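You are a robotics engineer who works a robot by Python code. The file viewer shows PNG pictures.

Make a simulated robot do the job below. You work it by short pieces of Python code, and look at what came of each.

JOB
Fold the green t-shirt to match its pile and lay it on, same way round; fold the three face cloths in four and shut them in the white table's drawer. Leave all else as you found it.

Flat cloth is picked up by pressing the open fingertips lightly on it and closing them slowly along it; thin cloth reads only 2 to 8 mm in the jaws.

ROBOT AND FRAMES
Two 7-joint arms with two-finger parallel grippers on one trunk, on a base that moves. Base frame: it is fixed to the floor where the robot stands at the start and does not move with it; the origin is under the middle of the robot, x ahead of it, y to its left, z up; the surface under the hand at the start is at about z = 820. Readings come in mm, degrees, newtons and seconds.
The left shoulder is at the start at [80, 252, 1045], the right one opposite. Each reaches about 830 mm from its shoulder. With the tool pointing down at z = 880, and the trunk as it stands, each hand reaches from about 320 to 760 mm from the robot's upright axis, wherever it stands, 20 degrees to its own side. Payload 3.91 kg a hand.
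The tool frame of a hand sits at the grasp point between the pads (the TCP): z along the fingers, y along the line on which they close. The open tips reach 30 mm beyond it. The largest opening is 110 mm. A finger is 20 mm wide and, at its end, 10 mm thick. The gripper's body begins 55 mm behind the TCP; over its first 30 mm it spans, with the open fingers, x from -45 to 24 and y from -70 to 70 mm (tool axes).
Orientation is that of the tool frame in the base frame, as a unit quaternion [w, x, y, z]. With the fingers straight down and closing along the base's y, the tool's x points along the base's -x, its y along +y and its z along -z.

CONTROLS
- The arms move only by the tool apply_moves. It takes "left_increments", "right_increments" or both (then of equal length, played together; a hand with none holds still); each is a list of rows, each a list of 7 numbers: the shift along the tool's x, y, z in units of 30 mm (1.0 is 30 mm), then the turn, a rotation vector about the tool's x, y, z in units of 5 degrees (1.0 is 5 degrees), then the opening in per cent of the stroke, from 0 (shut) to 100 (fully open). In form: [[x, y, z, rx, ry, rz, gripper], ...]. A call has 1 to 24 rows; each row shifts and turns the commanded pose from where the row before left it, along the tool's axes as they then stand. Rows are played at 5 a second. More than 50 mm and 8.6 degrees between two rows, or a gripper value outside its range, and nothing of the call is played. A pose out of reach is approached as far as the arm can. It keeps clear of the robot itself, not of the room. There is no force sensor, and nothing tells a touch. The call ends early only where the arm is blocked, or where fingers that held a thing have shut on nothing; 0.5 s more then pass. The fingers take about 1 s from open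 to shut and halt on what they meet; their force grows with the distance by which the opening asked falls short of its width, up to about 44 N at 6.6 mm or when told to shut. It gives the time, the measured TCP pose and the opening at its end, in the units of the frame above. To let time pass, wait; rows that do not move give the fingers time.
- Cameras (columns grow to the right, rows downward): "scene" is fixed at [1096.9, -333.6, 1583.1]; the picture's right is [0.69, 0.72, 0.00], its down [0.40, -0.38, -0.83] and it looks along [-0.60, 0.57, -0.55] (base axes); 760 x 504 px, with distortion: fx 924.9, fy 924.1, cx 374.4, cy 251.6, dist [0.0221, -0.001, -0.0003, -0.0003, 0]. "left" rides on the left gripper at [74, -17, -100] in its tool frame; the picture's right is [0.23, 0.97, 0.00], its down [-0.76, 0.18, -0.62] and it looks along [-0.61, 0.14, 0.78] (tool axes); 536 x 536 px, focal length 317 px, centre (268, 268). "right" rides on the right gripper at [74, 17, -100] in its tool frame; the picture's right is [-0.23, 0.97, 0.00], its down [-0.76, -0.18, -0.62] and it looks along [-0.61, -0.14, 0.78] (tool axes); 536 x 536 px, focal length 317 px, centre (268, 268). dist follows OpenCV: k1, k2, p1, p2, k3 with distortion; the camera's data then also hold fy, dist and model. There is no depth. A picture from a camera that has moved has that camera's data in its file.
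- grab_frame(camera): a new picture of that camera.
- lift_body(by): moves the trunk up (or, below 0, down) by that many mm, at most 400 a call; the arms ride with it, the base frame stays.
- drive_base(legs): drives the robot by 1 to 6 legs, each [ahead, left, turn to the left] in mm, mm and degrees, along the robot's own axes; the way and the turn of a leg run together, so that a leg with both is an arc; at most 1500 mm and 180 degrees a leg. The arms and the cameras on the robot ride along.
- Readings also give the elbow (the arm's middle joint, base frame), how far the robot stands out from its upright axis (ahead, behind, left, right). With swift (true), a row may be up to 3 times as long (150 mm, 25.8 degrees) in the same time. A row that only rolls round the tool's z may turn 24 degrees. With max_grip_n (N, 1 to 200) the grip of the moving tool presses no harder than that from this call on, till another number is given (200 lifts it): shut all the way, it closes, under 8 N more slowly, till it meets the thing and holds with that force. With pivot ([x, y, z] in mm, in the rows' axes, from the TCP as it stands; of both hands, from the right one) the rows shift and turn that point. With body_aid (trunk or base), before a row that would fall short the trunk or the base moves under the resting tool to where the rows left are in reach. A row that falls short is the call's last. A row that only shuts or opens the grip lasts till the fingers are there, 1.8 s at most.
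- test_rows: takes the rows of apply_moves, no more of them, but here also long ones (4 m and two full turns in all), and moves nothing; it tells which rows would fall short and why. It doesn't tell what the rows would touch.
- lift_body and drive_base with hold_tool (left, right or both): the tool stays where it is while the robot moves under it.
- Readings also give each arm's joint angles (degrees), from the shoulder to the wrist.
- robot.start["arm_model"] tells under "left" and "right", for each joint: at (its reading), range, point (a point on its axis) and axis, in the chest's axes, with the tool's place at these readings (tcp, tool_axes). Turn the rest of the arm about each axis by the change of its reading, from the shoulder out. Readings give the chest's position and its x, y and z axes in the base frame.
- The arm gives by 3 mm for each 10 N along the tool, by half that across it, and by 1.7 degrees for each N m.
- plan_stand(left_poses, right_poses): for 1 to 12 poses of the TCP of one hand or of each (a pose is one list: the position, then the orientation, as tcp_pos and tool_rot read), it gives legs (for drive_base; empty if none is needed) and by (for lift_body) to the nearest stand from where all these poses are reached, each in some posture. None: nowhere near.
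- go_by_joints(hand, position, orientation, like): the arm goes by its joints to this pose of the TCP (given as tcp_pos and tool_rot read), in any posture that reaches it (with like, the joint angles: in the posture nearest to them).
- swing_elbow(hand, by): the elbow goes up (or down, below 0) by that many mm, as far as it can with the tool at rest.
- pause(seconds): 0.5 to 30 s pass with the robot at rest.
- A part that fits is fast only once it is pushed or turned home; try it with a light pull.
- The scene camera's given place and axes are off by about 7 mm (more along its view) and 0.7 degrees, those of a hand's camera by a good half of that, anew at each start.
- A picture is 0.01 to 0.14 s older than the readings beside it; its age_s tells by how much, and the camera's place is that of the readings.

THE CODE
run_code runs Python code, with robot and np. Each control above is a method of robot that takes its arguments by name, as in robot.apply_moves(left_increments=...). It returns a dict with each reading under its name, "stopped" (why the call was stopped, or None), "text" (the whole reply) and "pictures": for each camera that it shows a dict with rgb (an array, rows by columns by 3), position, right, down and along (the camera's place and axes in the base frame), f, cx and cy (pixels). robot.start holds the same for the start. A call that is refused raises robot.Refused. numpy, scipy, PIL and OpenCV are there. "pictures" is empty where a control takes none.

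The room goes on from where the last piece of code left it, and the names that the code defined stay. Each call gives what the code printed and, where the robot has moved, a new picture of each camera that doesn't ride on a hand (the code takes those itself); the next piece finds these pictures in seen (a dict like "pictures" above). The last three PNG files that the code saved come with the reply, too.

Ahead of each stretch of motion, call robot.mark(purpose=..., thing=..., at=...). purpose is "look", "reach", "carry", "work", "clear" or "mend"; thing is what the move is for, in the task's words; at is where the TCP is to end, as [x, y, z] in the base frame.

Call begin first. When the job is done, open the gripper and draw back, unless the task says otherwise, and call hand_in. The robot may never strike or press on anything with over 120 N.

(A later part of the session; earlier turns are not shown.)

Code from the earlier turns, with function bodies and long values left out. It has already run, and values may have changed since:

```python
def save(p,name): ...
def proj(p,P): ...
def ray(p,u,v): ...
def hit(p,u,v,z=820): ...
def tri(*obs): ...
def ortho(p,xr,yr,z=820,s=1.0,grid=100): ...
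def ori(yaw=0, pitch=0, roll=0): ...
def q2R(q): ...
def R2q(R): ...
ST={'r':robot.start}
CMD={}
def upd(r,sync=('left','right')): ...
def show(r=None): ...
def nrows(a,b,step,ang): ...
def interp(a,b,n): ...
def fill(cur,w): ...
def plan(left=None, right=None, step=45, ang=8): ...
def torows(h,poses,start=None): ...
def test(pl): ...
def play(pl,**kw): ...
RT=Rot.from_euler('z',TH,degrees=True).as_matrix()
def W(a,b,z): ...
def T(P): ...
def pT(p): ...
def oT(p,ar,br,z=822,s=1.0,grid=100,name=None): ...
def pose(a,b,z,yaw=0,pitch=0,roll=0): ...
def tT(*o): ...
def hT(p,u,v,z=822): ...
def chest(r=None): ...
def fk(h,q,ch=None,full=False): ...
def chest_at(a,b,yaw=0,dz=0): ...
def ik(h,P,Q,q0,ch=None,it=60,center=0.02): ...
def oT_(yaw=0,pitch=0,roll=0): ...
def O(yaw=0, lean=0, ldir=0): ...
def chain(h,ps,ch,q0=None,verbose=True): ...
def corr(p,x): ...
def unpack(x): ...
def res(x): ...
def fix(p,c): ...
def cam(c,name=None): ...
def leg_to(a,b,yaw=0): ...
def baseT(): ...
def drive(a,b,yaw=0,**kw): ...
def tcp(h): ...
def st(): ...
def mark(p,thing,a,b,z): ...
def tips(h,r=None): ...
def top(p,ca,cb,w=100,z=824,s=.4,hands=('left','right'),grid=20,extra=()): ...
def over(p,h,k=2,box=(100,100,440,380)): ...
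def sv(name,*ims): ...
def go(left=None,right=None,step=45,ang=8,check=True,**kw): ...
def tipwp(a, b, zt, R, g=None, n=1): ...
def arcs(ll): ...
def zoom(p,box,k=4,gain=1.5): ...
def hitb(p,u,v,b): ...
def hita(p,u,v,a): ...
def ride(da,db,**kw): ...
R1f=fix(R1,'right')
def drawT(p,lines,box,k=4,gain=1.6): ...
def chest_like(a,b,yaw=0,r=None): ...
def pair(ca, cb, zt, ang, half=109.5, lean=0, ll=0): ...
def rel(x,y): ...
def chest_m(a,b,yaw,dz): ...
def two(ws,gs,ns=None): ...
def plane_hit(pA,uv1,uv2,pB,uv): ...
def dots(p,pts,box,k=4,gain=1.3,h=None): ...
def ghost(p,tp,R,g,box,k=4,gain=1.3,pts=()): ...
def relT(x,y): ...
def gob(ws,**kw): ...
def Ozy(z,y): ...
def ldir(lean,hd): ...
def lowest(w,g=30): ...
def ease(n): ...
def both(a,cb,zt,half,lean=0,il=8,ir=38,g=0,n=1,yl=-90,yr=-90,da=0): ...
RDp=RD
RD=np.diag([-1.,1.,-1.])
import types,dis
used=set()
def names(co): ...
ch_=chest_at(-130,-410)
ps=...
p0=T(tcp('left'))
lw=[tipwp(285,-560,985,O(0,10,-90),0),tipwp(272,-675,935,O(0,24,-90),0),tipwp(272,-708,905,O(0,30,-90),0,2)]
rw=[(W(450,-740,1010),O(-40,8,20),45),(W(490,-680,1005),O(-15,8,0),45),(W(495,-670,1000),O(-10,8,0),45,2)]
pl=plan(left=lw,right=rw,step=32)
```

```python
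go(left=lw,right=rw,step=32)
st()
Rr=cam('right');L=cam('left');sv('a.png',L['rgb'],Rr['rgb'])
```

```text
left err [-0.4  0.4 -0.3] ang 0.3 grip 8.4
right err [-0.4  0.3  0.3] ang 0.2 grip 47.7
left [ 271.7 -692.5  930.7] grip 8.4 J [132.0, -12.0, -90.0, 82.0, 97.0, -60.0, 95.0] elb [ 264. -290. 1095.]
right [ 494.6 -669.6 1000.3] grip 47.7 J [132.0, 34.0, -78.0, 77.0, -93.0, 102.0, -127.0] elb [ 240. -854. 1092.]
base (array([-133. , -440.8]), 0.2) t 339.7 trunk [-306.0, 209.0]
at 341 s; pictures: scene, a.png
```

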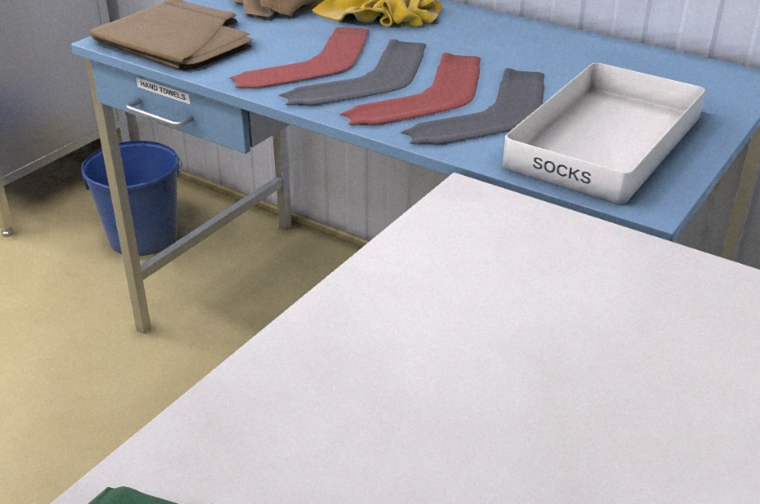

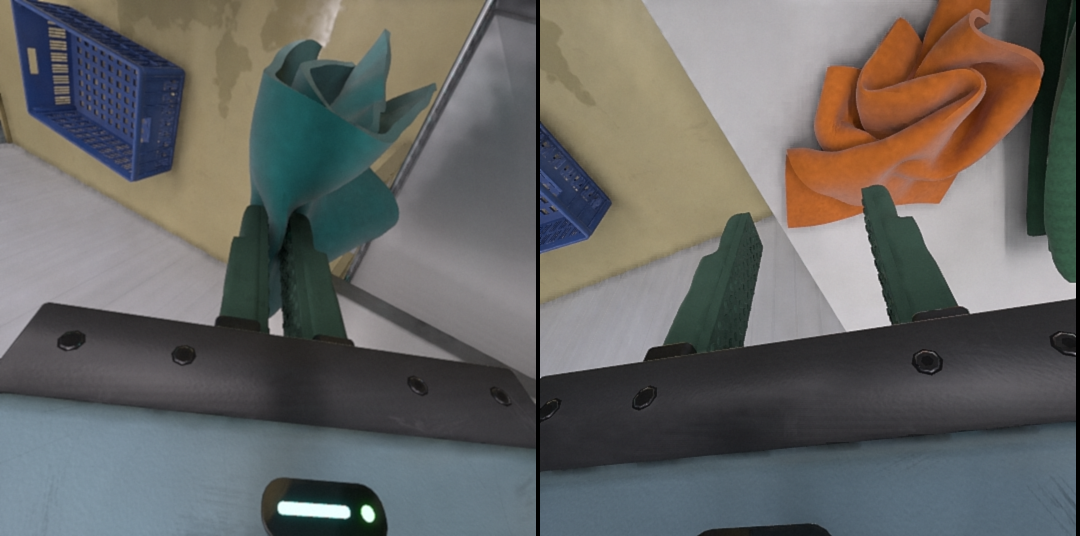

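```python
RO1=Rr
print(hT(L,435,85,800),hT(L,448,85,780),hT(L,398,215,830))
go(left=[tipwp(272,-716,855,O(0,34,-90),0,2),tipwp(272,-700,822,O(0,38,-90),0,2),tipwp(272,-660,806,O(0,40,-90),0,2),tipwp(272,-622,780,O(0,42,-90),0,2)],step=25)
st()
L=cam('left');sv('a.png',L['rgb'])
```

```text
[ 205.3 -675.4  800. ] [ 204.2 -669.9  780. ] [ 271.8 -659.   830. ]
left err [0.2 0.1 0.9] ang 0.3 grip 8.4
left [ 272.2 -601.9  803.2] grip 8.4 J [118.0, 8.0, -102.0, 104.0, 74.0, -37.0, 102.0] elb [ 280. -173. 1010.]
right [ 494.7 -669.9 1000.2] grip 47.7 J [131.0, 34.0, -78.0, 77.0, -93.0, 102.0, -126.0] elb [ 240. -854. 1092.]
base (array([-133. , -440.8]), 0.2) t 344.7 trunk [-306.0, 209.0]
at 345 s; pictures: scene, a.png
```

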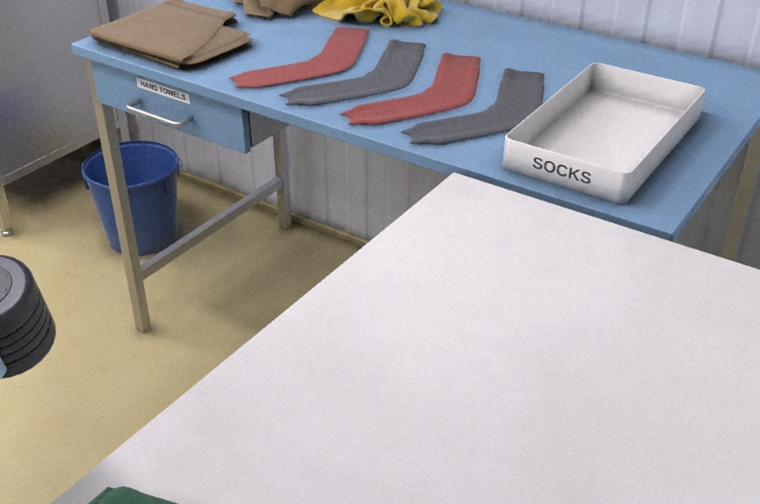

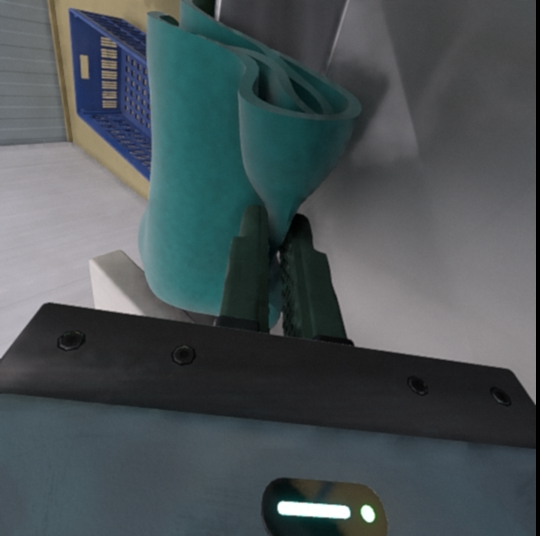

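```python
go(left=[tipwp(272,-585,755,O(0,43,-90),0,2),tipwp(272,-550,732,O(0,45,-90),0,2),tipwp(272,-512,719,O(0,45,-90),0,3)],step=22)
st()
L=cam('left');sv('a.png',L['rgb'])
```

```text
left err [0.  0.4 0.8] ang 0.1 grip 8.4
left [ 272.1 -490.4  741. ] grip 8.4 J [113.0, 27.0, -109.0, 114.0, 69.0, -28.0, 93.0] elb [251. -65. 977.]
right [ 494.6 -669.7 1000.3] grip 47.7 J [131.0, 34.0, -78.0, 77.0, -93.0, 102.0, -127.0] elb [ 240. -854. 1092.]
base (array([-132.9, -440.7]), 0.2) t 347.5 trunk [-306.0, 209.0]
at 348 s; pictures: scene, a.png
```

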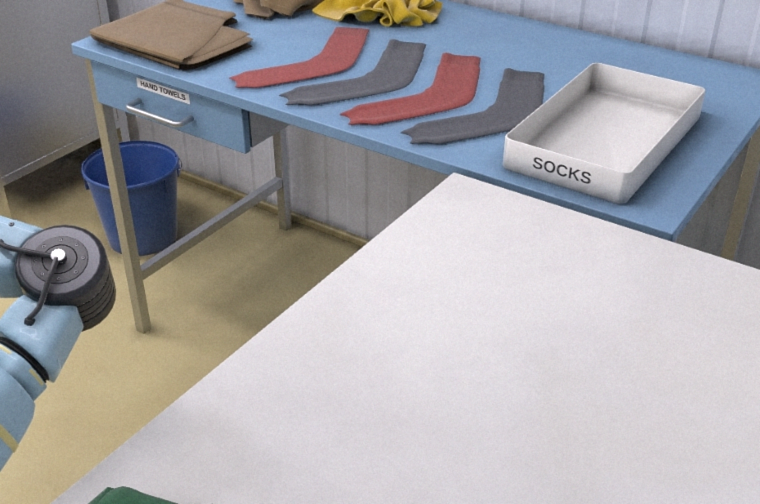

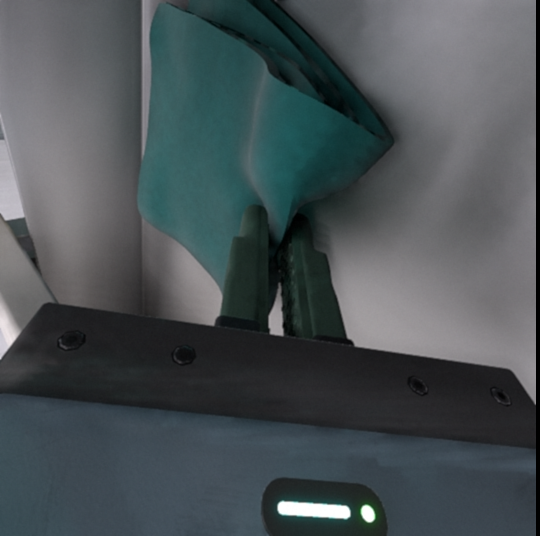

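```python
st()
L=cam('left')
for uv in ((160,4),(140,213),(393,142),(270,70),(142,100),(143,300)): print(uv,hT(L,*uv,702),hT(L,*uv,712))
sv('a.png',np.array(zoom(L,(100,0,420,330),3,1.8)))
```

```text
left [ 272.1 -490.4  741. ] grip 8.4 J [113.0, 27.0, -109.0, 114.0, 69.0, -28.0, 93.0] elb [251. -65. 977.]
right [ 494.6 -669.7 1000.3] grip 47.7 J [131.0, 34.0, -78.0, 77.0, -93.0, 102.0, -127.0] elb [ 240. -854. 1092.]
base (array([-132.9, -440.7]), 0.2) t 347.5 trunk [-306.0, 209.0]
(160, 4) [ 204.5 -644.4  702. ] [ 203.8 -627.5  712. ]
(140, 213) [ 359.9 -674.6  702. ] [ 346.8 -655.2  712. ]
(393, 142) [ 221.9 -480.8  702. ] [ 219.8 -477.   712. ]
(270, 70) [ 214.9 -549.6  702. ] [ 213.4 -540.3  712. ]
(142, 100) [ 262.2 -667.1  702. ] [ 256.9 -648.3  712. ]
(143, 300) [ 472.4 -673.3  702. ] [ 450.3 -654.   712. ]
at 348 s; pictures: a.png
```

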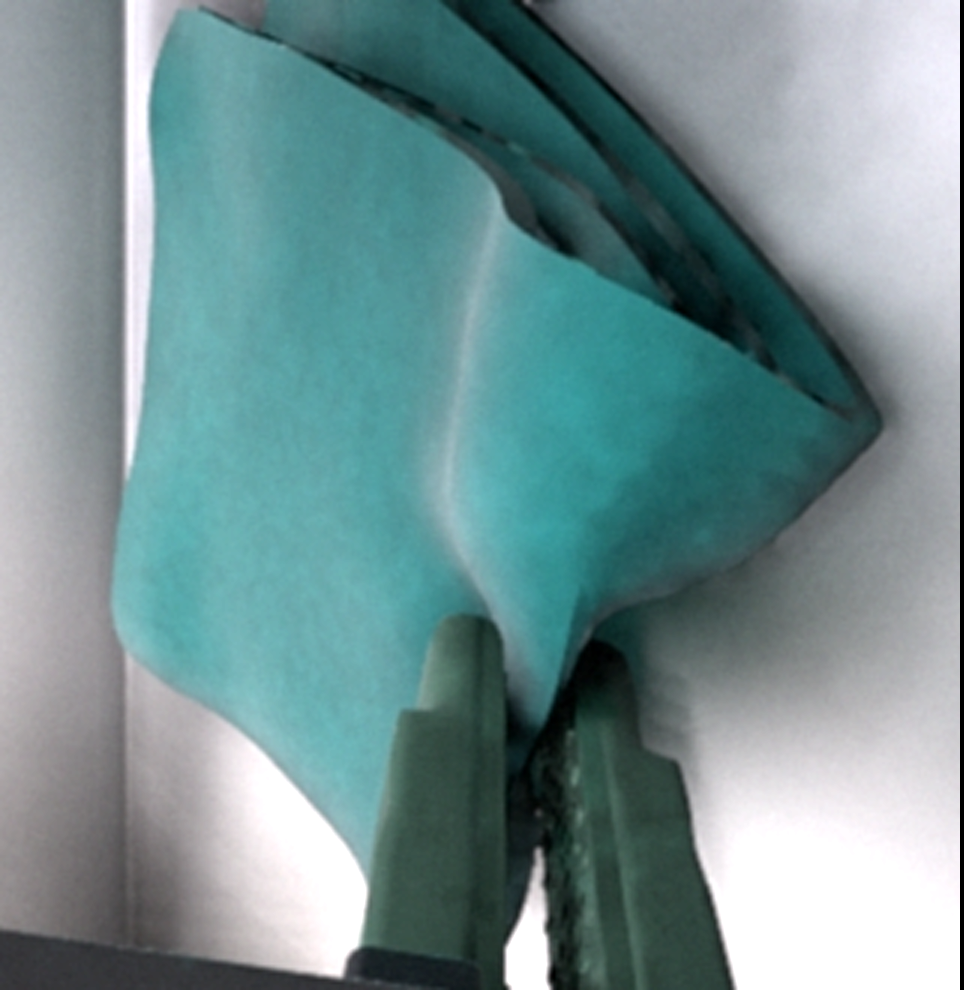

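```python
mark('clear','teal face cloth',260,-400,960)
go(left=[tipwp(272,-509,723,O(0,45,-90),17,3),tipwp(272,-482,732,O(0,43,-90),20,3),tipwp(270,-462,775,O(0,35,-90),25,2),tipwp(255,-425,915,O(0,18,-90),35)],step=35)
st()
L=cam('left');sv('a.png',L['rgb'],np.array(top(L,270,-540,170,710,0.6)))
```

```text
left err [-0.8 -0.2  0.7] ang 0.4 grip 39.6
left [ 254.2 -415.8  944.2] grip 39.6 J [147.0, 30.0, -99.0, 124.0, 108.0, -64.0, 91.0] elb [ 229.  -51. 1161.]
right [ 494.8 -669.9 1000.2] grip 47.7 J [132.0, 34.0, -79.0, 77.0, -92.0, 101.0, -126.0] elb [ 240. -855. 1096.]
base (array([-133. , -440.8]), 0.2) t 351.1 trunk [-306.0, 209.0]
at 351 s; pictures: scene, a.png
```

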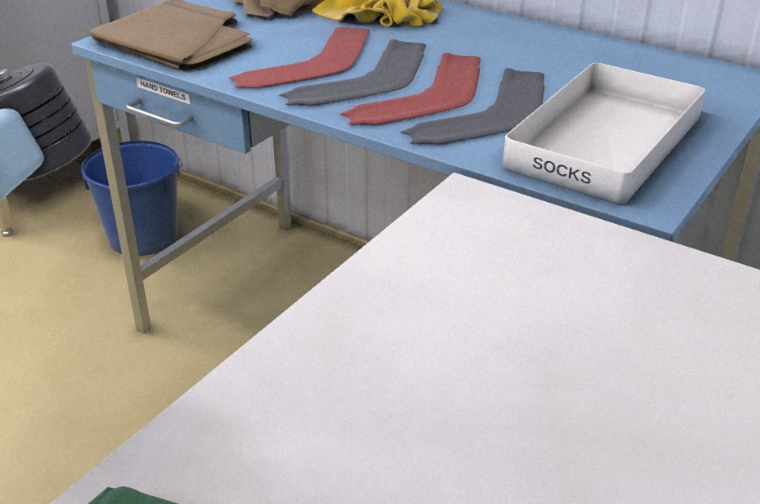

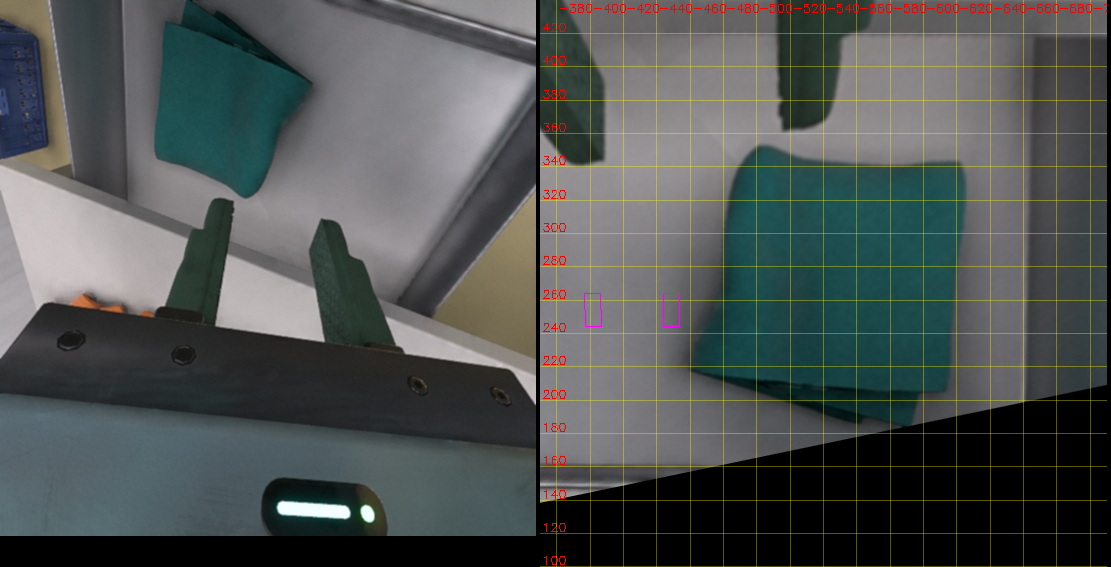

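```python
Rr=cam('right');RO1=Rr
sv('a.png',np.array(zoom(Rr,(230,0,536,260),4,1.2)))
sv('b.png',np.array(top(Rr,550,-630,140,824,0.35)),np.array(top(R1f,550,-630,140,824,0.35)))
```

```text
at 351 s; pictures: a.png, b.png
```

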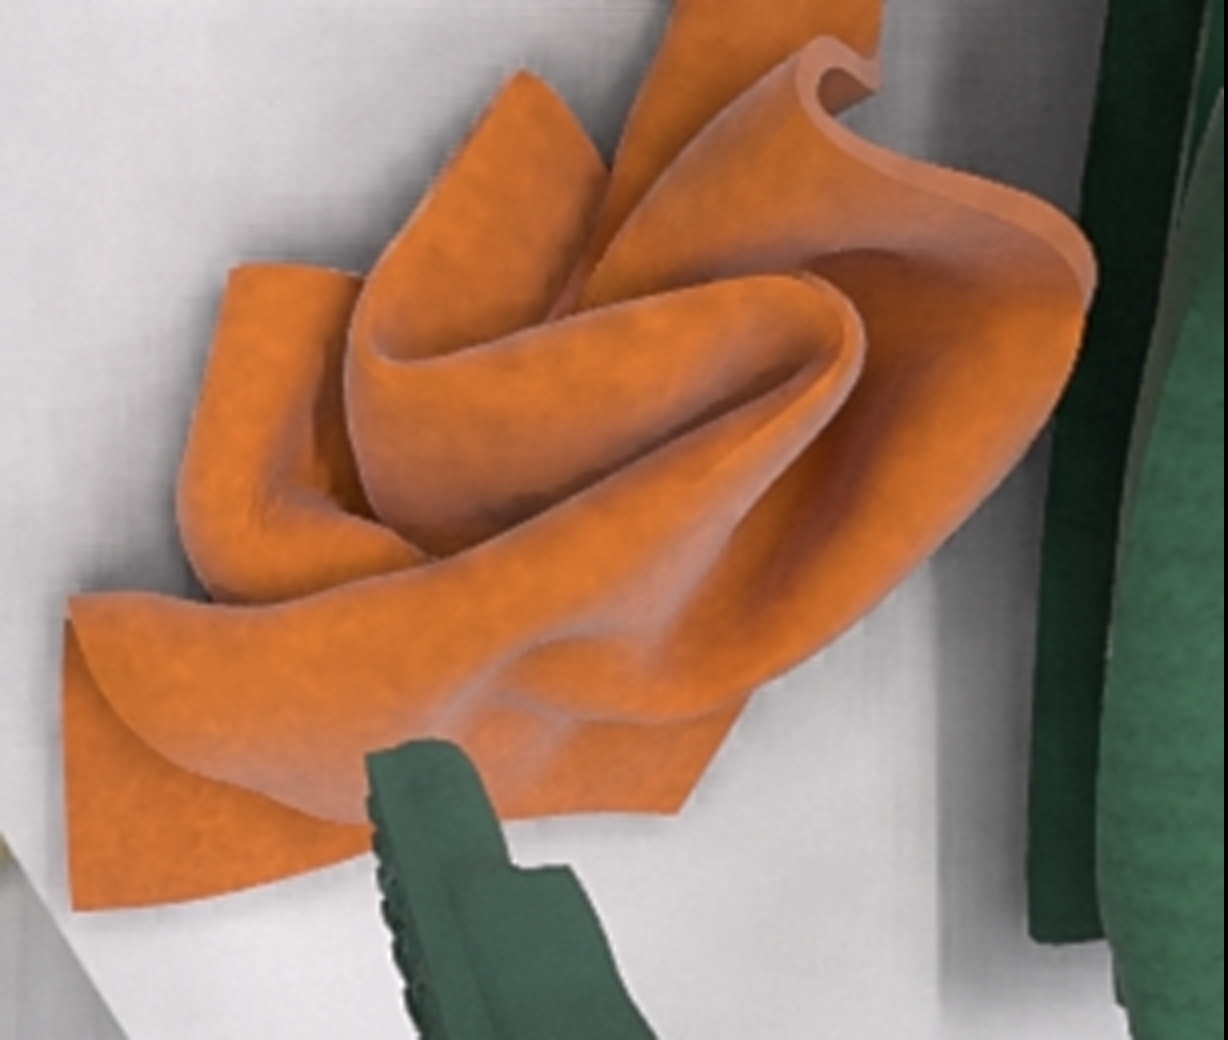

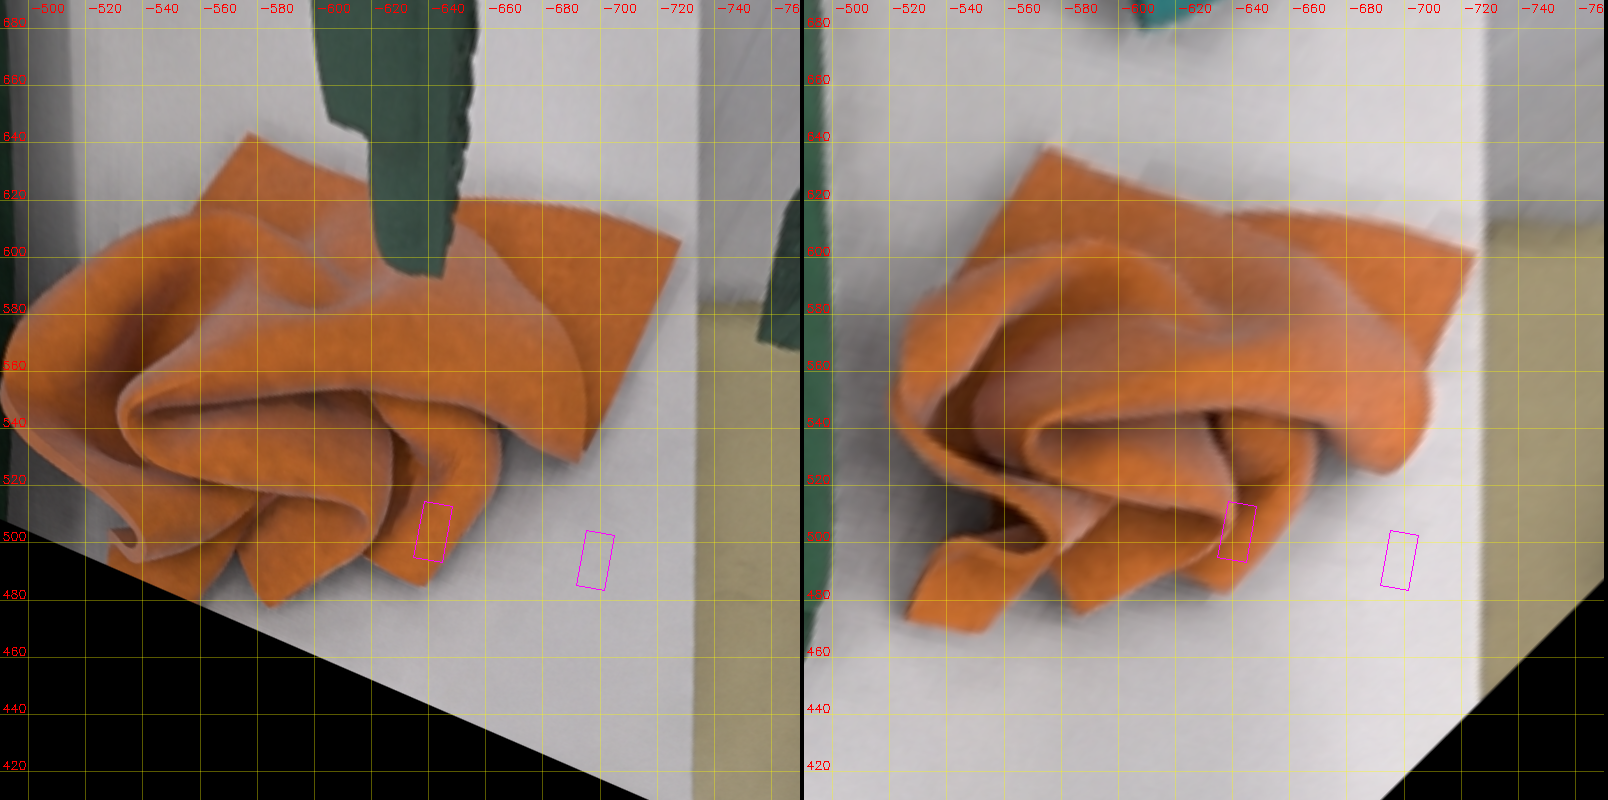

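```python
print(hT(Rr,248.3,227.6,823),hT(Rr,247,160,823),hT(Rr,280,225,823))
print('edge',hT(Rr,231,210,820.5),hT(Rr,262,259,820.5),hT(Rr,160,85,820.5))
def fw(h_P,R,gmm,n=1,up=1):
    # pose from the place of one finger's inner tip edge (table frame); up=+1: the finger on the tool's +y side
    P=W(*h_P)-30*R[:,2]-up*gmm/2*R[:,1]
    return (P,R,gmm/1.1,n)
Rg=O(5,50,95);print(np.round(RT.T@Rg,2))
ch_=chest_at(-55,-490)
ps=[(W(573,-720,1000),O(-10,8,0)),fw((594,-702,890),O(5,42,95),66)[:2],fw((594,-702,822),O(5,42,95),66)[:2],fw((600,-743,822),Rg,60)[:2],fw((600,-743,822),Rg,3)[:2],(W(520,-700,1050),O(-30,35,90)),(W(430,-680,1270),O(-80,20,70))]
chain('right',ps,ch_)
```

```text
[ 606.9 -728.3  823. ] [ 537.8 -696.4  823. ] [ 618.2 -696.6  823. ]
edge [ 580.7 -735.   820.5] [ 658.  -735.   820.5] [ 458.3 -729.8  820.5]
[[-1.   -0.06 -0.07]
 [-0.09  0.64  0.76]
 [-0.    0.77 -0.64]]
right [ 573. -720. 1000.] [ 135.   34.  -84.   77.  -89.   99. -127.] 0.0 0.0 elb [ 313. -905. 1107.]
right [ 598. -746.  890.] [ 112.   37.  -68.   55.  -65.   89. -168.] 0.0 0.0 elb [ 306. -923. 1001.]
right [ 598. -746.  822.] [ 101.   34.  -56.   52.  -75.   89. -172.] 0.0 0.0 elb [ 303. -909.  952.]
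right [ 604. -785.  818.] [  93.   34.  -37.   52.  -82.   95. -172.] 18.7 3.3 elb [ 288. -913.  921.]
right [ 602. -767.  840.] [  95.   31.  -34.   49.  -85.   99. -172.] 8.5 2.2 elb [ 298. -899.  925.]
right [ 520. -700. 1050.] [ 119.   41.  -53.   82.  -72.   99. -102.] 0.0 0.0 elb [ 295. -944. 1043.]
right [ 430. -680. 1270.] [162.  33. -76.  71. -57. 112. -44.] 0.0 0.0 elb [ 252. -901. 1235.]
at 351 s; pictures: none, as the robot has not moved
```

```python
for stand,HD in (((-55,-490,0),100),((-60,-500,14),110),((-60,-470,14),108)):
    print('--',stand,HD)
    ch_=chest_at(*stand)
    Rg=O(HD-270,50,HD);Rp=O(HD-270,42,HD)
    ps=[(W(573,-720,1000),O(-10,8,0)),(W(585,-730,970),O(-80,20,70)),fw((595,-702,890),Rp,66,up=-1)[:2],fw((595,-702,822),Rp,66,up=-1)[:2],fw((609,-743,822),Rg,60,up=-1)[:2],fw((609,-743,822),Rg,3,up=-1)[:2],(W(540,-700,1050),O(-130,35,90)),(W(430,-680,1270),O(-90,20,70))]
    chain('right',ps,ch_)
```

```text
-- (-55, -490, 0) 100
right [ 573. -720. 1000.] [ 135.   34.  -84.   77.  -89.   99. -127.] 0.0 0.0 elb [ 313. -905. 1107.]
right [ 585. -730.  970.] [130.  40. -83.  74. -76.  86. -65.] 0.0 0.0 elb [ 298. -936. 1082.]
right [ 603. -746.  890.] [120.  35. -85.  47. -52.  89.   2.] 0.0 0.0 elb [ 318. -907. 1031.]
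right [ 603. -746.  822.] [114.  33. -85.  44. -53.  85.  -3.] 0.0 0.0 elb [ 319. -899.  998.]
right [ 616. -785.  818.] [112.  26. -81.  19. -49.  97. -17.] 7.4 0.4 elb [ 335. -861.  989.]
right [ 613. -767.  840.] [114.  26. -81.  24. -49.  96. -13.] 0.0 0.0 elb [ 335. -865.  998.]
right [ 540. -700. 1050.] [133.  43. -77.  76. -59.  89. -10.] 0.0 0.0 elb [ 287. -948. 1097.]
right [ 430. -680. 1270.] [160.  33. -73.  71. -59. 114. -33.] 0.0 0.0 elb [ 258. -899. 1230.]
-- (-60, -500, 14) 110
right [ 573. -720. 1000.] [ 137.   57.  -84.   92.  -88.  102. -120.] 0.0 0.0 elb [ 340. -931. 1096.]
right [ 585. -730.  970.] [129.  64. -80.  90. -78.  87. -58.] 0.0 0.0 elb [ 318. -961. 1068.]
right [ 610. -744.  890.] [119.  55. -84.  58. -51.  93.  -2.] 0.0 0.0 elb [ 351. -923. 1031.]
right [ 610. -744.  822.] [112.  54. -85.  56. -52.  88.  -8.] 0.0 0.0 elb [ 352. -917. 1003.]
right [ 623. -783.  818.] [110.  47. -83.  32. -46. 100. -21.] 0.0 0.0 elb [ 371. -884.  991.]
right [ 617. -766.  840.] [112.  51. -83.  43. -45.  96. -14.] 0.0 0.0 elb [ 361. -904. 1001.]
right [ 540. -700. 1050.] [131.  65. -73.  91. -60.  90.  -4.] 0.0 0.0 elb [ 309. -968. 1077.]
right [ 430. -680. 1270.] [153.  52. -61.  92. -61. 113. -18.] 30.7 5.9 elb [ 323. -920. 1169.]
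-- (-60, -470, 14) 108
right [ 573. -720. 1000.] [ 138.   60.  -85.   92.  -88.  101. -124.] 0.0 0.0 elb [ 327. -916. 1095.]
right [ 585. -730.  970.] [129.  66. -80.  88. -77.  89. -62.] 0.0 0.0 elb [ 306. -942. 1066.]
right [ 609. -744.  890.] [119.  58. -84.  57. -51.  94.  -4.] 0.0 0.0 elb [ 342. -905. 1031.]
right [ 609. -744.  822.] [111.  56. -85.  54. -51.  89. -10.] 0.0 0.0 elb [ 344. -899. 1004.]
right [ 622. -783.  818.] [110.  47. -84.  27. -46. 102. -24.] 0.0 0.0 elb [ 370. -856.  991.]
right [ 616. -766.  840.] [112.  53. -83.  40. -45.  98. -16.] 0.0 0.0 elb [ 356. -881. 1002.]
right [ 540. -700. 1050.] [131.  68. -73.  89. -60.  92.  -7.] 0.0 0.0 elb [ 298. -949. 1075.]
right [ 430. -680. 1270.] [157.  56. -66.  91. -59. 114. -22.] 29.8 5.6 elb [ 306. -908. 1172.]
at 351 s; pictures: none, as the robot has not moved
```

```python
mark('reach','orange face cloth',608,-745,822)
drive(-55,-495,12)
st()
HD=108;Rp=O(HD-270,42,HD);Rg=O(HD-270,52,HD)
go(right=[(W(612,-690,985),O(-85,22,90),55),fw((597,-705,905),O(HD-262,40,HD),66,up=-1),fw((596.5,-703,862),Rp,66,2,up=-1)],step=40)
st()
Rr=cam('right');L=cam('left');sv('a.png',Rr['rgb'],L['rgb'])
```

```text
drive stopped None base (array([ -49.8, -499. ]), 12.0)
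left [ 319.1 -391.9  943.8] grip 39.6 J [147.0, 30.0, -99.0, 124.0, 108.0, -63.0, 91.0] elb [ 220.  -41. 1161.]
right [ 606.1 -592.   999.8] grip 47.7 J [132.0, 34.0, -79.0, 77.0, -92.0, 101.0, -126.0] elb [ 393. -825. 1096.]
base (array([ -49.8, -499. ]), 12.0) t 352.7 trunk [-306.0, 209.0]
right err [-0.5  1.1  0.4] ang 0.2 grip 66.6
left [ 318.7 -391.9  944.1] grip 39.6 J [147.0, 30.0, -99.0, 124.0, 108.0, -64.0, 91.0] elb [ 220.  -41. 1160.]
right [ 610.1 -744.3  862.6] grip 66.6 J [112.0, 53.0, -75.0, 58.0, -57.0, 92.0, -1.0] elb [ 346. -924. 1004.]
base (array([ -49.5, -499.2]), 12.0) t 357.9 trunk [-306.0, 209.0]
at 358 s; pictures: scene, a.png
```

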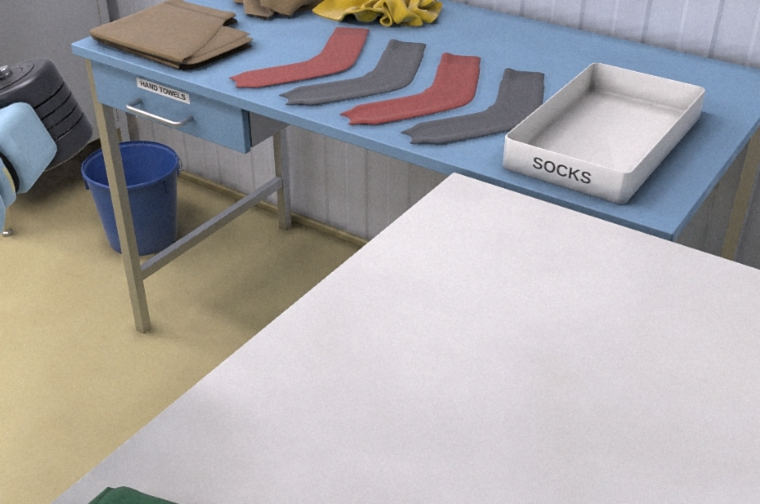

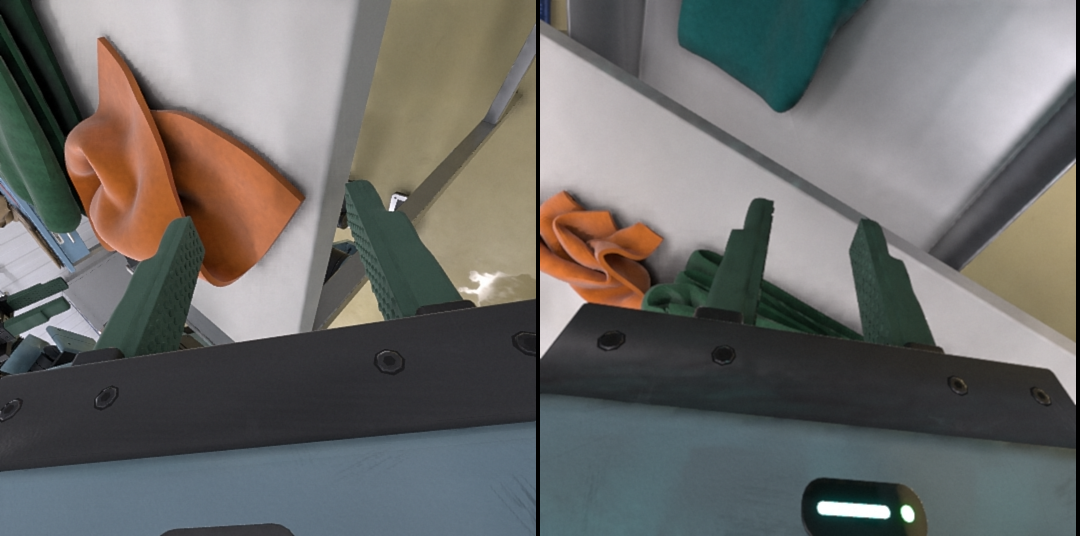

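```python
RO2=Rr
print(tT((RO1,248.3,227.6),(Rr,304,198)), tT((RO1,399.5,203),(Rr,102,37)))
for z in (820.5,824):
    print(z,hT(Rr,304,198,z),hT(Rr,250,153,z),hT(Rr,262,254,z),'edge',hT(Rr,358,5,z),hT(Rr,329,175,z),hT(Rr,304,325,z))
sv('a.png',np.array(dots(Rr,[(596.5,-703,823),(607,-728,823),(600,-735,820.5),(650,-735,820.5)],(150,60,420,340),3)),np.array(top(Rr,600,-700,80,823,0.2)))
```

```text
(array([ 608. , -730.8,  820. ]), array([1.8, 1.8])) (array([ 644.7, -576.8,  818.9]), array([3.1, 3.1]))
820.5 [ 607.7 -732.7  820.5] [ 617.3 -698.8  820.5] [ 548.9 -705.8  820.5] edge [ 679.6 -743.   820.5] [ 625.  -743.5  820.5] [ 502.6 -745.   820.5]
824 [ 610.9 -734.9  824. ] [ 620.2 -702.2  824. ] [ 554.2 -709.   824. ] edge [ 680.4 -744.9  824. ] [ 627.6 -745.3  824. ] [ 509.4 -746.8  824. ]
at 358 s; pictures: a.png
```

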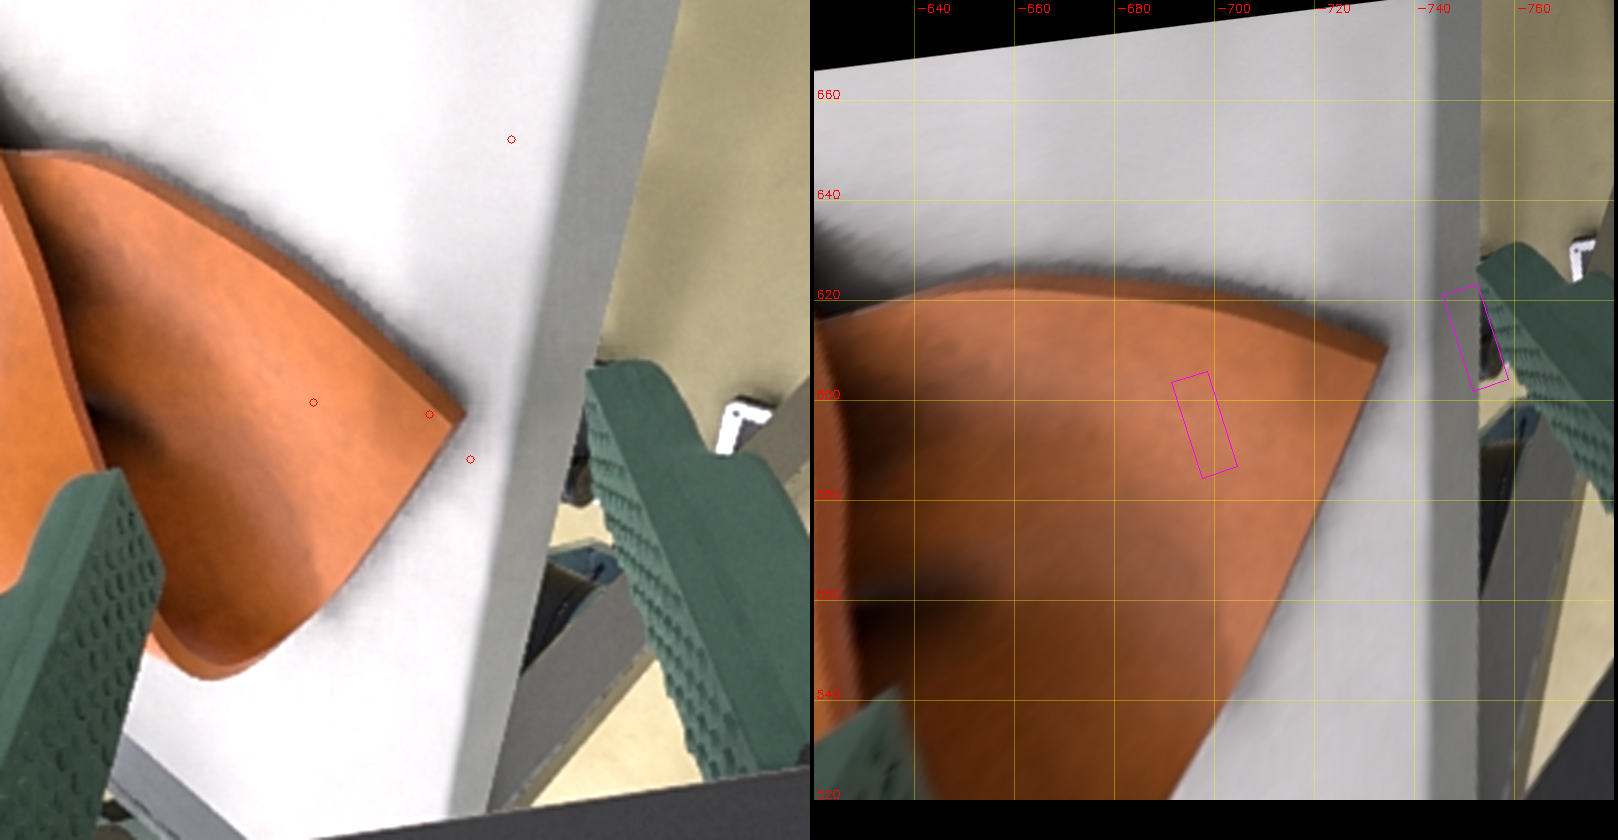

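```python
go(right=[fw((596.5,-707,835),Rp,70,2,up=-1),fw((596.5,-707,821),Rp,70,3,up=-1)],step=20)
st()
Rr=cam('right');sv('a.png',np.array(zoom(Rr,(100,60,460,360),3,1.2)))
```

```text
right err [-0.5  1.5  1.1] ang 0.2 grip 69.9
left [ 318.7 -391.9  944.1] grip 39.6 J [147.0, 30.0, -99.0, 124.0, 108.0, -64.0, 91.0] elb [ 220.  -41. 1160.]
right [ 610.6 -749.3  821. ] grip 69.9 J [107.0, 52.0, -75.0, 55.0, -57.0, 90.0, -5.0] elb [ 346. -919.  987.]
base (array([ -49.5, -499.2]), 12.0) t 359.1 trunk [-306.0, 209.0]
at 359 s; pictures: scene, a.png
```

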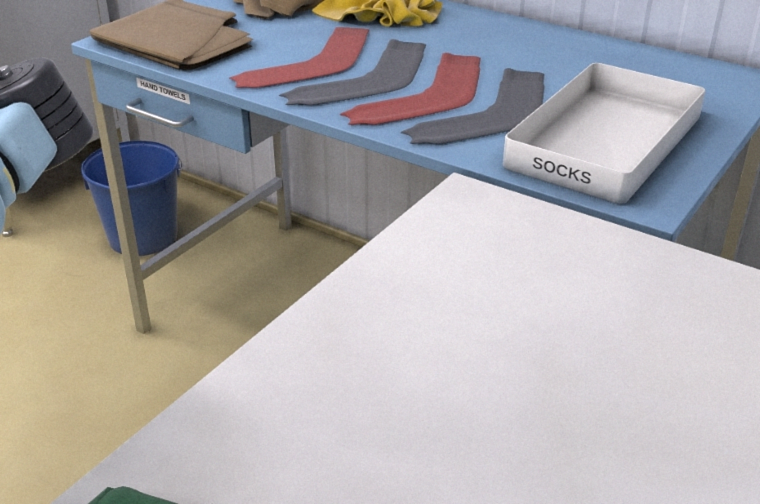

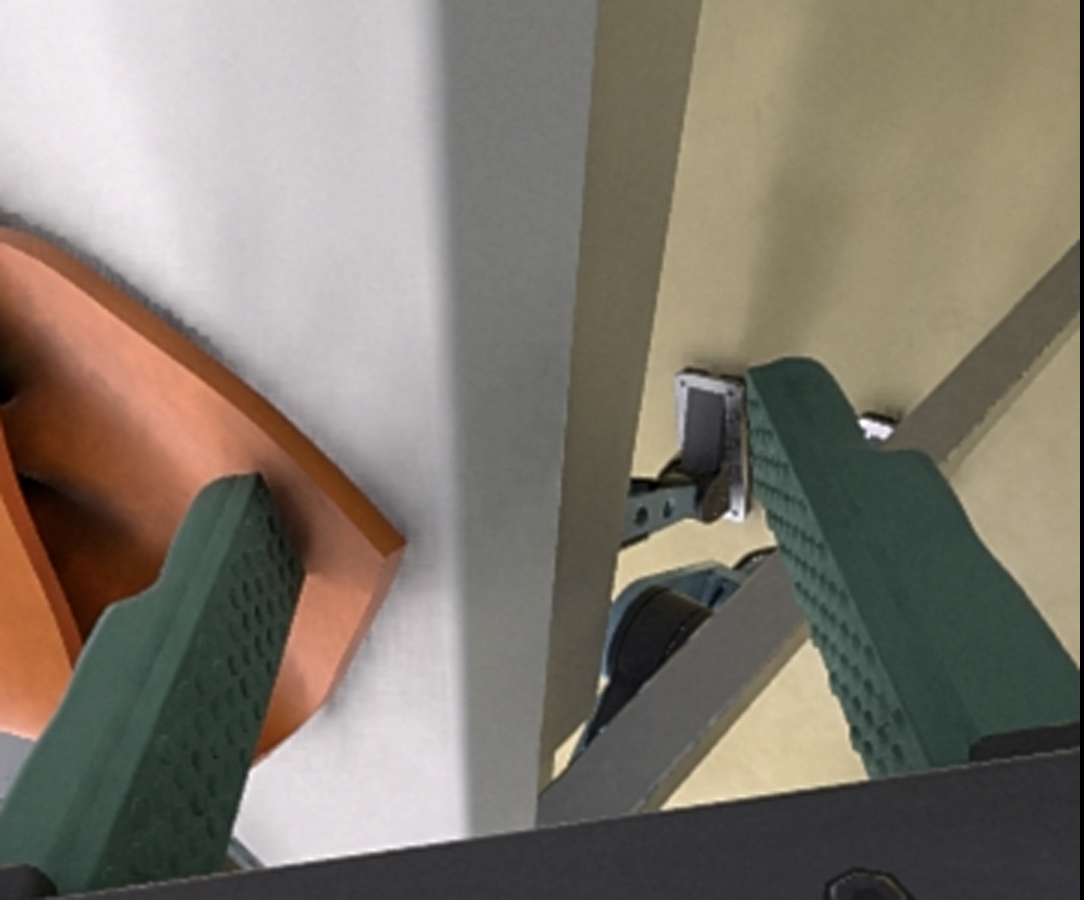

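```python
RO3=Rr
print('bottom corner',tT((RO2,305,198),(Rr,235.2,241.7)),'top corner',tT((RO2,300.5,201.7),(Rr,228.3,245.3)))
print('finger tip corners',hT(Rr,186.5,218,822),hT(Rr,202,250,822))
for z in (816,818,820): print(z,'edge',hT(RO2,329,175,z),hT(Rr,252.5,210,z))
```

```text
bottom corner (array([ 606.2, -732.3,  818.7]), array([0.2, 0.2])) top corner (array([ 606.5, -732.2,  822.4]), array([0.1, 0.1]))
finger tip corners [ 605.  -704.8  822. ] [ 588.5 -711.4  822. ]
816 edge [ 621.6 -741.1  816. ] [ 625.9 -740.6  816. ]
818 edge [ 623.1 -742.1  818. ] [ 628.3 -742.5  818. ]
820 edge [ 624.6 -743.2  820. ] [ 630.6 -744.5  820. ]
at 359 s; pictures: none, as the robot has not moved
```

```python
go(right=[fw((596.5,-707,818.3),Rp,70,1,up=-1),fw((603,-727,818.3),O(HD-270,46,HD),70,3,up=-1),fw((610.5,-750,819),O(HD-270,51,HD),62,4,up=-1)],step=20)
st()
Rr=cam('right');sv('a.png',np.array(zoom(Rr,(60,60,420,360),3,1.2)))
```

```text
right err [-0.9  1.3 -0.6] ang 0.1 grip 63.9
left [ 318.7 -391.8  944.1] grip 39.6 J [147.0, 30.0, -99.0, 124.0, 108.0, -64.0, 91.0] elb [ 220.  -41. 1160.]
right [ 623.1 -789.3  813.2] grip 63.9 J [107.0, 44.0, -73.0, 30.0, -53.0, 102.0, -20.0] elb [ 367. -882.  978.]
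base (array([ -49.5, -499.1]), 12.0) t 361.0 trunk [-306.0, 209.0]
at 361 s; pictures: scene, a.png
```

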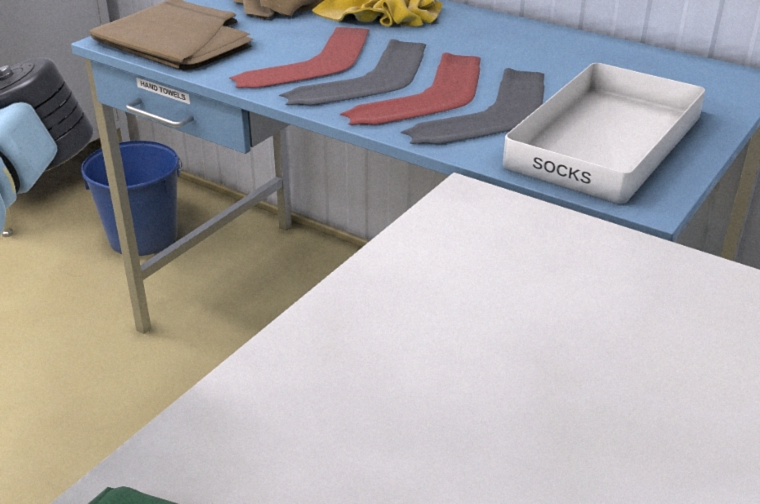

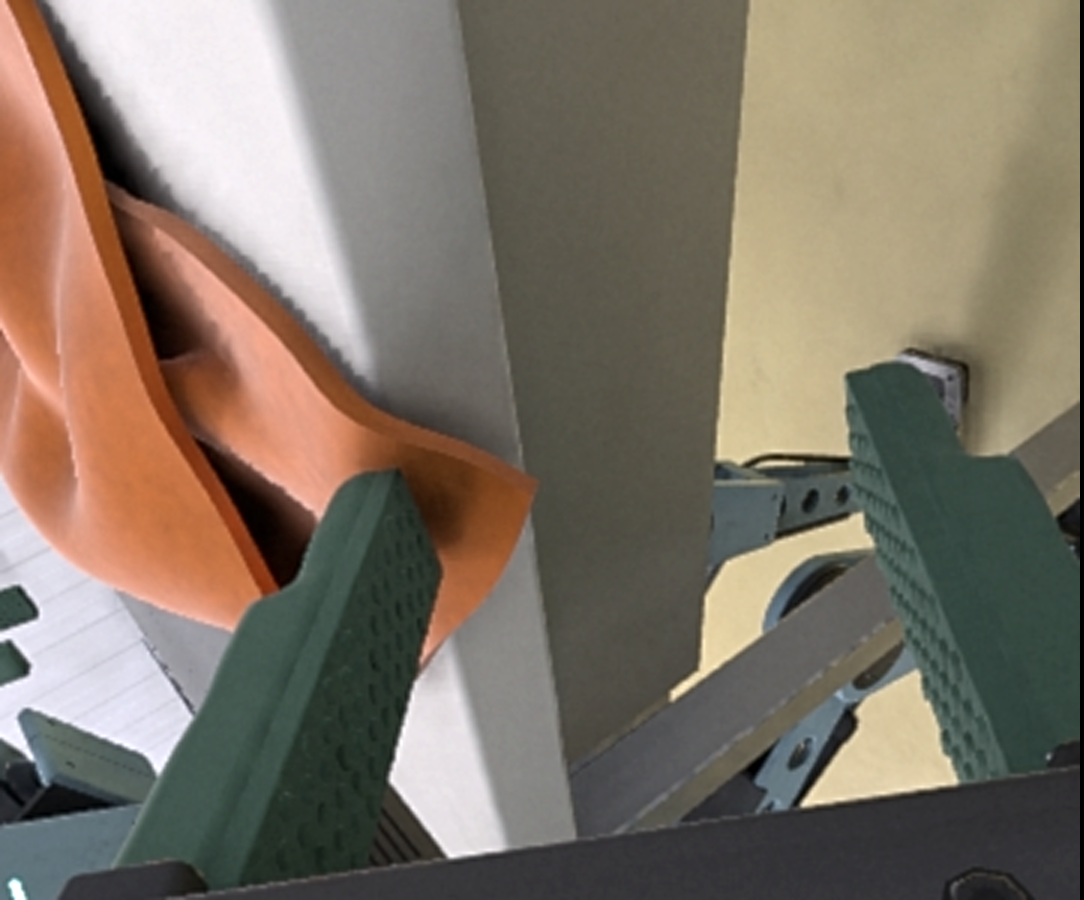

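```python
RO4=Rr
for aa in (616,619,622,625): print(aa,hita(Rr,239.3,221,aa))
print('edge',hT(Rr,180,170,818.7),hT(Rr,152,65,818.7),hT(Rr,222,330,818.7))
```

```text
616 [ 616. -761.  804.]
619 [ 619. -764.  805.]
622 [ 622. -766.  807.]
625 [ 625. -769.  809.]
edge [ 642.8 -746.6  818.7] [ 679.9 -748.2  818.7] [ 492.8 -738.6  818.7]
at 361 s; pictures: none, as the robot has not moved
```

```python
Rg=O(HD-270,51,HD)
go(right=[fw((609,-747,828),Rg,42,2,up=-1),fw((610.5,-749.5,799),Rg,38,2,up=1),fw((610.5,-749,820),Rg,14,3,up=1)],step=20)
Rr=cam('right');sv('a.png',np.array(zoom(Rr,(100,100,420,360),3,1.2)))
st()
```

```text
right err [0.1 0.8 0.1] ang 0.1 grip 13.8
left [ 318.7 -391.8  944.1] grip 39.6 J [147.0, 30.0, -99.0, 124.0, 108.0, -64.0, 91.0] elb [ 220.  -41. 1160.]
right [ 616.7 -766.3  844.4] grip 13.8 J [108.0, 49.0, -71.0, 44.0, -52.0, 98.0, -10.0] elb [ 354. -906.  986.]
base (array([ -49.5, -499.2]), 12.0) t 362.8 trunk [-306.0, 209.0]
at 363 s; pictures: scene, a.png
```

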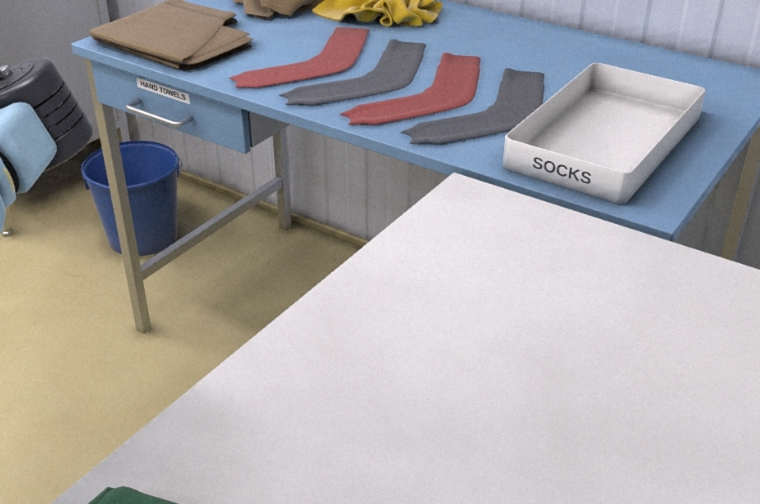

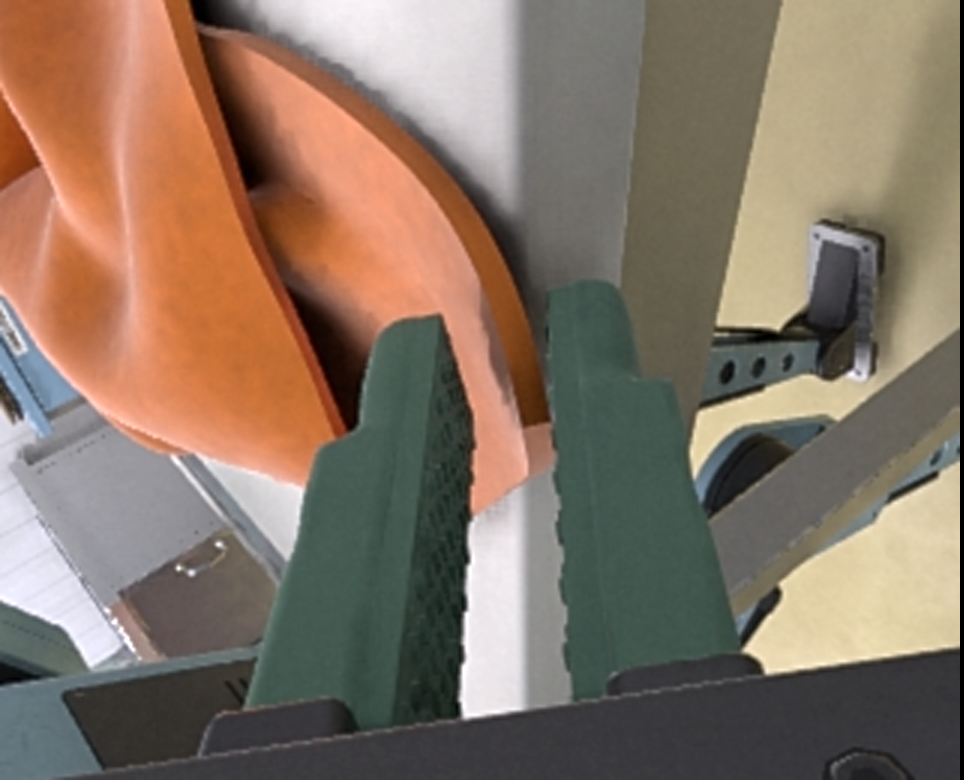

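```python
st()
def in_tool(p,u,v,h,ytool):
    # ray of the hand's own camera against the plane y=ytool of the tool frame
    P,Rm=CMD[h][0],CMD[h][1]
    A=W(*hT(p,u,v,900));B=W(*hT(p,u,v,700))
    A=Rm.T@(A-P);B=Rm.T@(B-P)
    t=(ytool-A[1])/(B[1]-A[1]);return np.round(A+t*(B-A),1)
print({k:type(v) for k,v in CMD.items()},[np.shape(x) for x in CMD['right']])
for y in (3,5,7): print(in_tool(Rr,274,241,'right',y),in_tool(Rr,283,240.5,'right',y))
```

```text
left [ 318.7 -391.8  944.1] grip 39.6 J [147.0, 30.0, -99.0, 124.0, 108.0, -64.0, 91.0] elb [ 220.  -41. 1160.]
right [ 616.7 -766.3  844.4] grip 13.8 J [108.0, 49.0, -71.0, 44.0, -52.0, 98.0, -10.0] elb [ 354. -906.  986.]
base (array([ -49.5, -499.2]), 12.0) t 362.8 trunk [-306.0, 209.0]
{'left': <class 'tuple'>, 'right': <class 'tuple'>} [(3,), (3, 3)]
[-6.7  3.  21.2] [-33.9   3.   61.3]
[3.2 5.  6.1] [-20.5   5.   41.1]
[13.1  7.  -9. ] [-7.1  7.  20.9]
at 363 s; pictures: none, as the robot has not moved
```

```python
p_,R_,_,_=fw((610,-747.5,820.5),Rg,3,up=1)
go(right=[(p_,R_,0,3)],step=20)
st()
assert ST['right_grip_width']>1.0 if 'right_grip_width' in ST else True
mark('carry','orange face cloth',650,170,1260)
go(right=[fw((600,-725,860),Rg,3,2)[:2]+(0,2),tipwp(560,-670,980,O(-145,42,100),0)],step=35)
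st()
Rr=cam('right');L=cam('left');sv('a.png',Rr['rgb'],L['rgb'])
```

```text
right err [-0.5  1.9  2.5] ang 0.5 grip 2.7
left [ 318.3 -391.4  944.3] grip 39.6 J [147.0, 30.0, -99.0, 124.0, 108.0, -64.0, 91.0] elb [ 220.  -41. 1160.]
right [ 616.8 -766.8  843. ] grip 2.7 J [107.0, 49.0, -71.0, 43.0, -52.0, 98.0, -11.0] elb [ 355. -905.  985.]
base (array([ -49.5, -499.1]), 12.0) t 363.7 trunk [-306.0, 209.0]
right err [-0.5  0.8  0.3] ang 0.5 grip 2.7
left [ 318.6 -391.7  944.1] grip 39.6 J [147.0, 30.0, -99.0, 124.0, 108.0, -63.0, 91.0] elb [ 219.  -41. 1161.]
right [ 563.2 -688.9 1002.6] grip 2.7 J [120.0, 59.0, -67.0, 81.0, -57.0, 90.0, 5.0] elb [ 327. -951. 1044.]
base (array([ -49.5, -499.2]), 12.0) t 365.5 trunk [-306.0, 209.0]
at 366 s; pictures: scene, a.png
```

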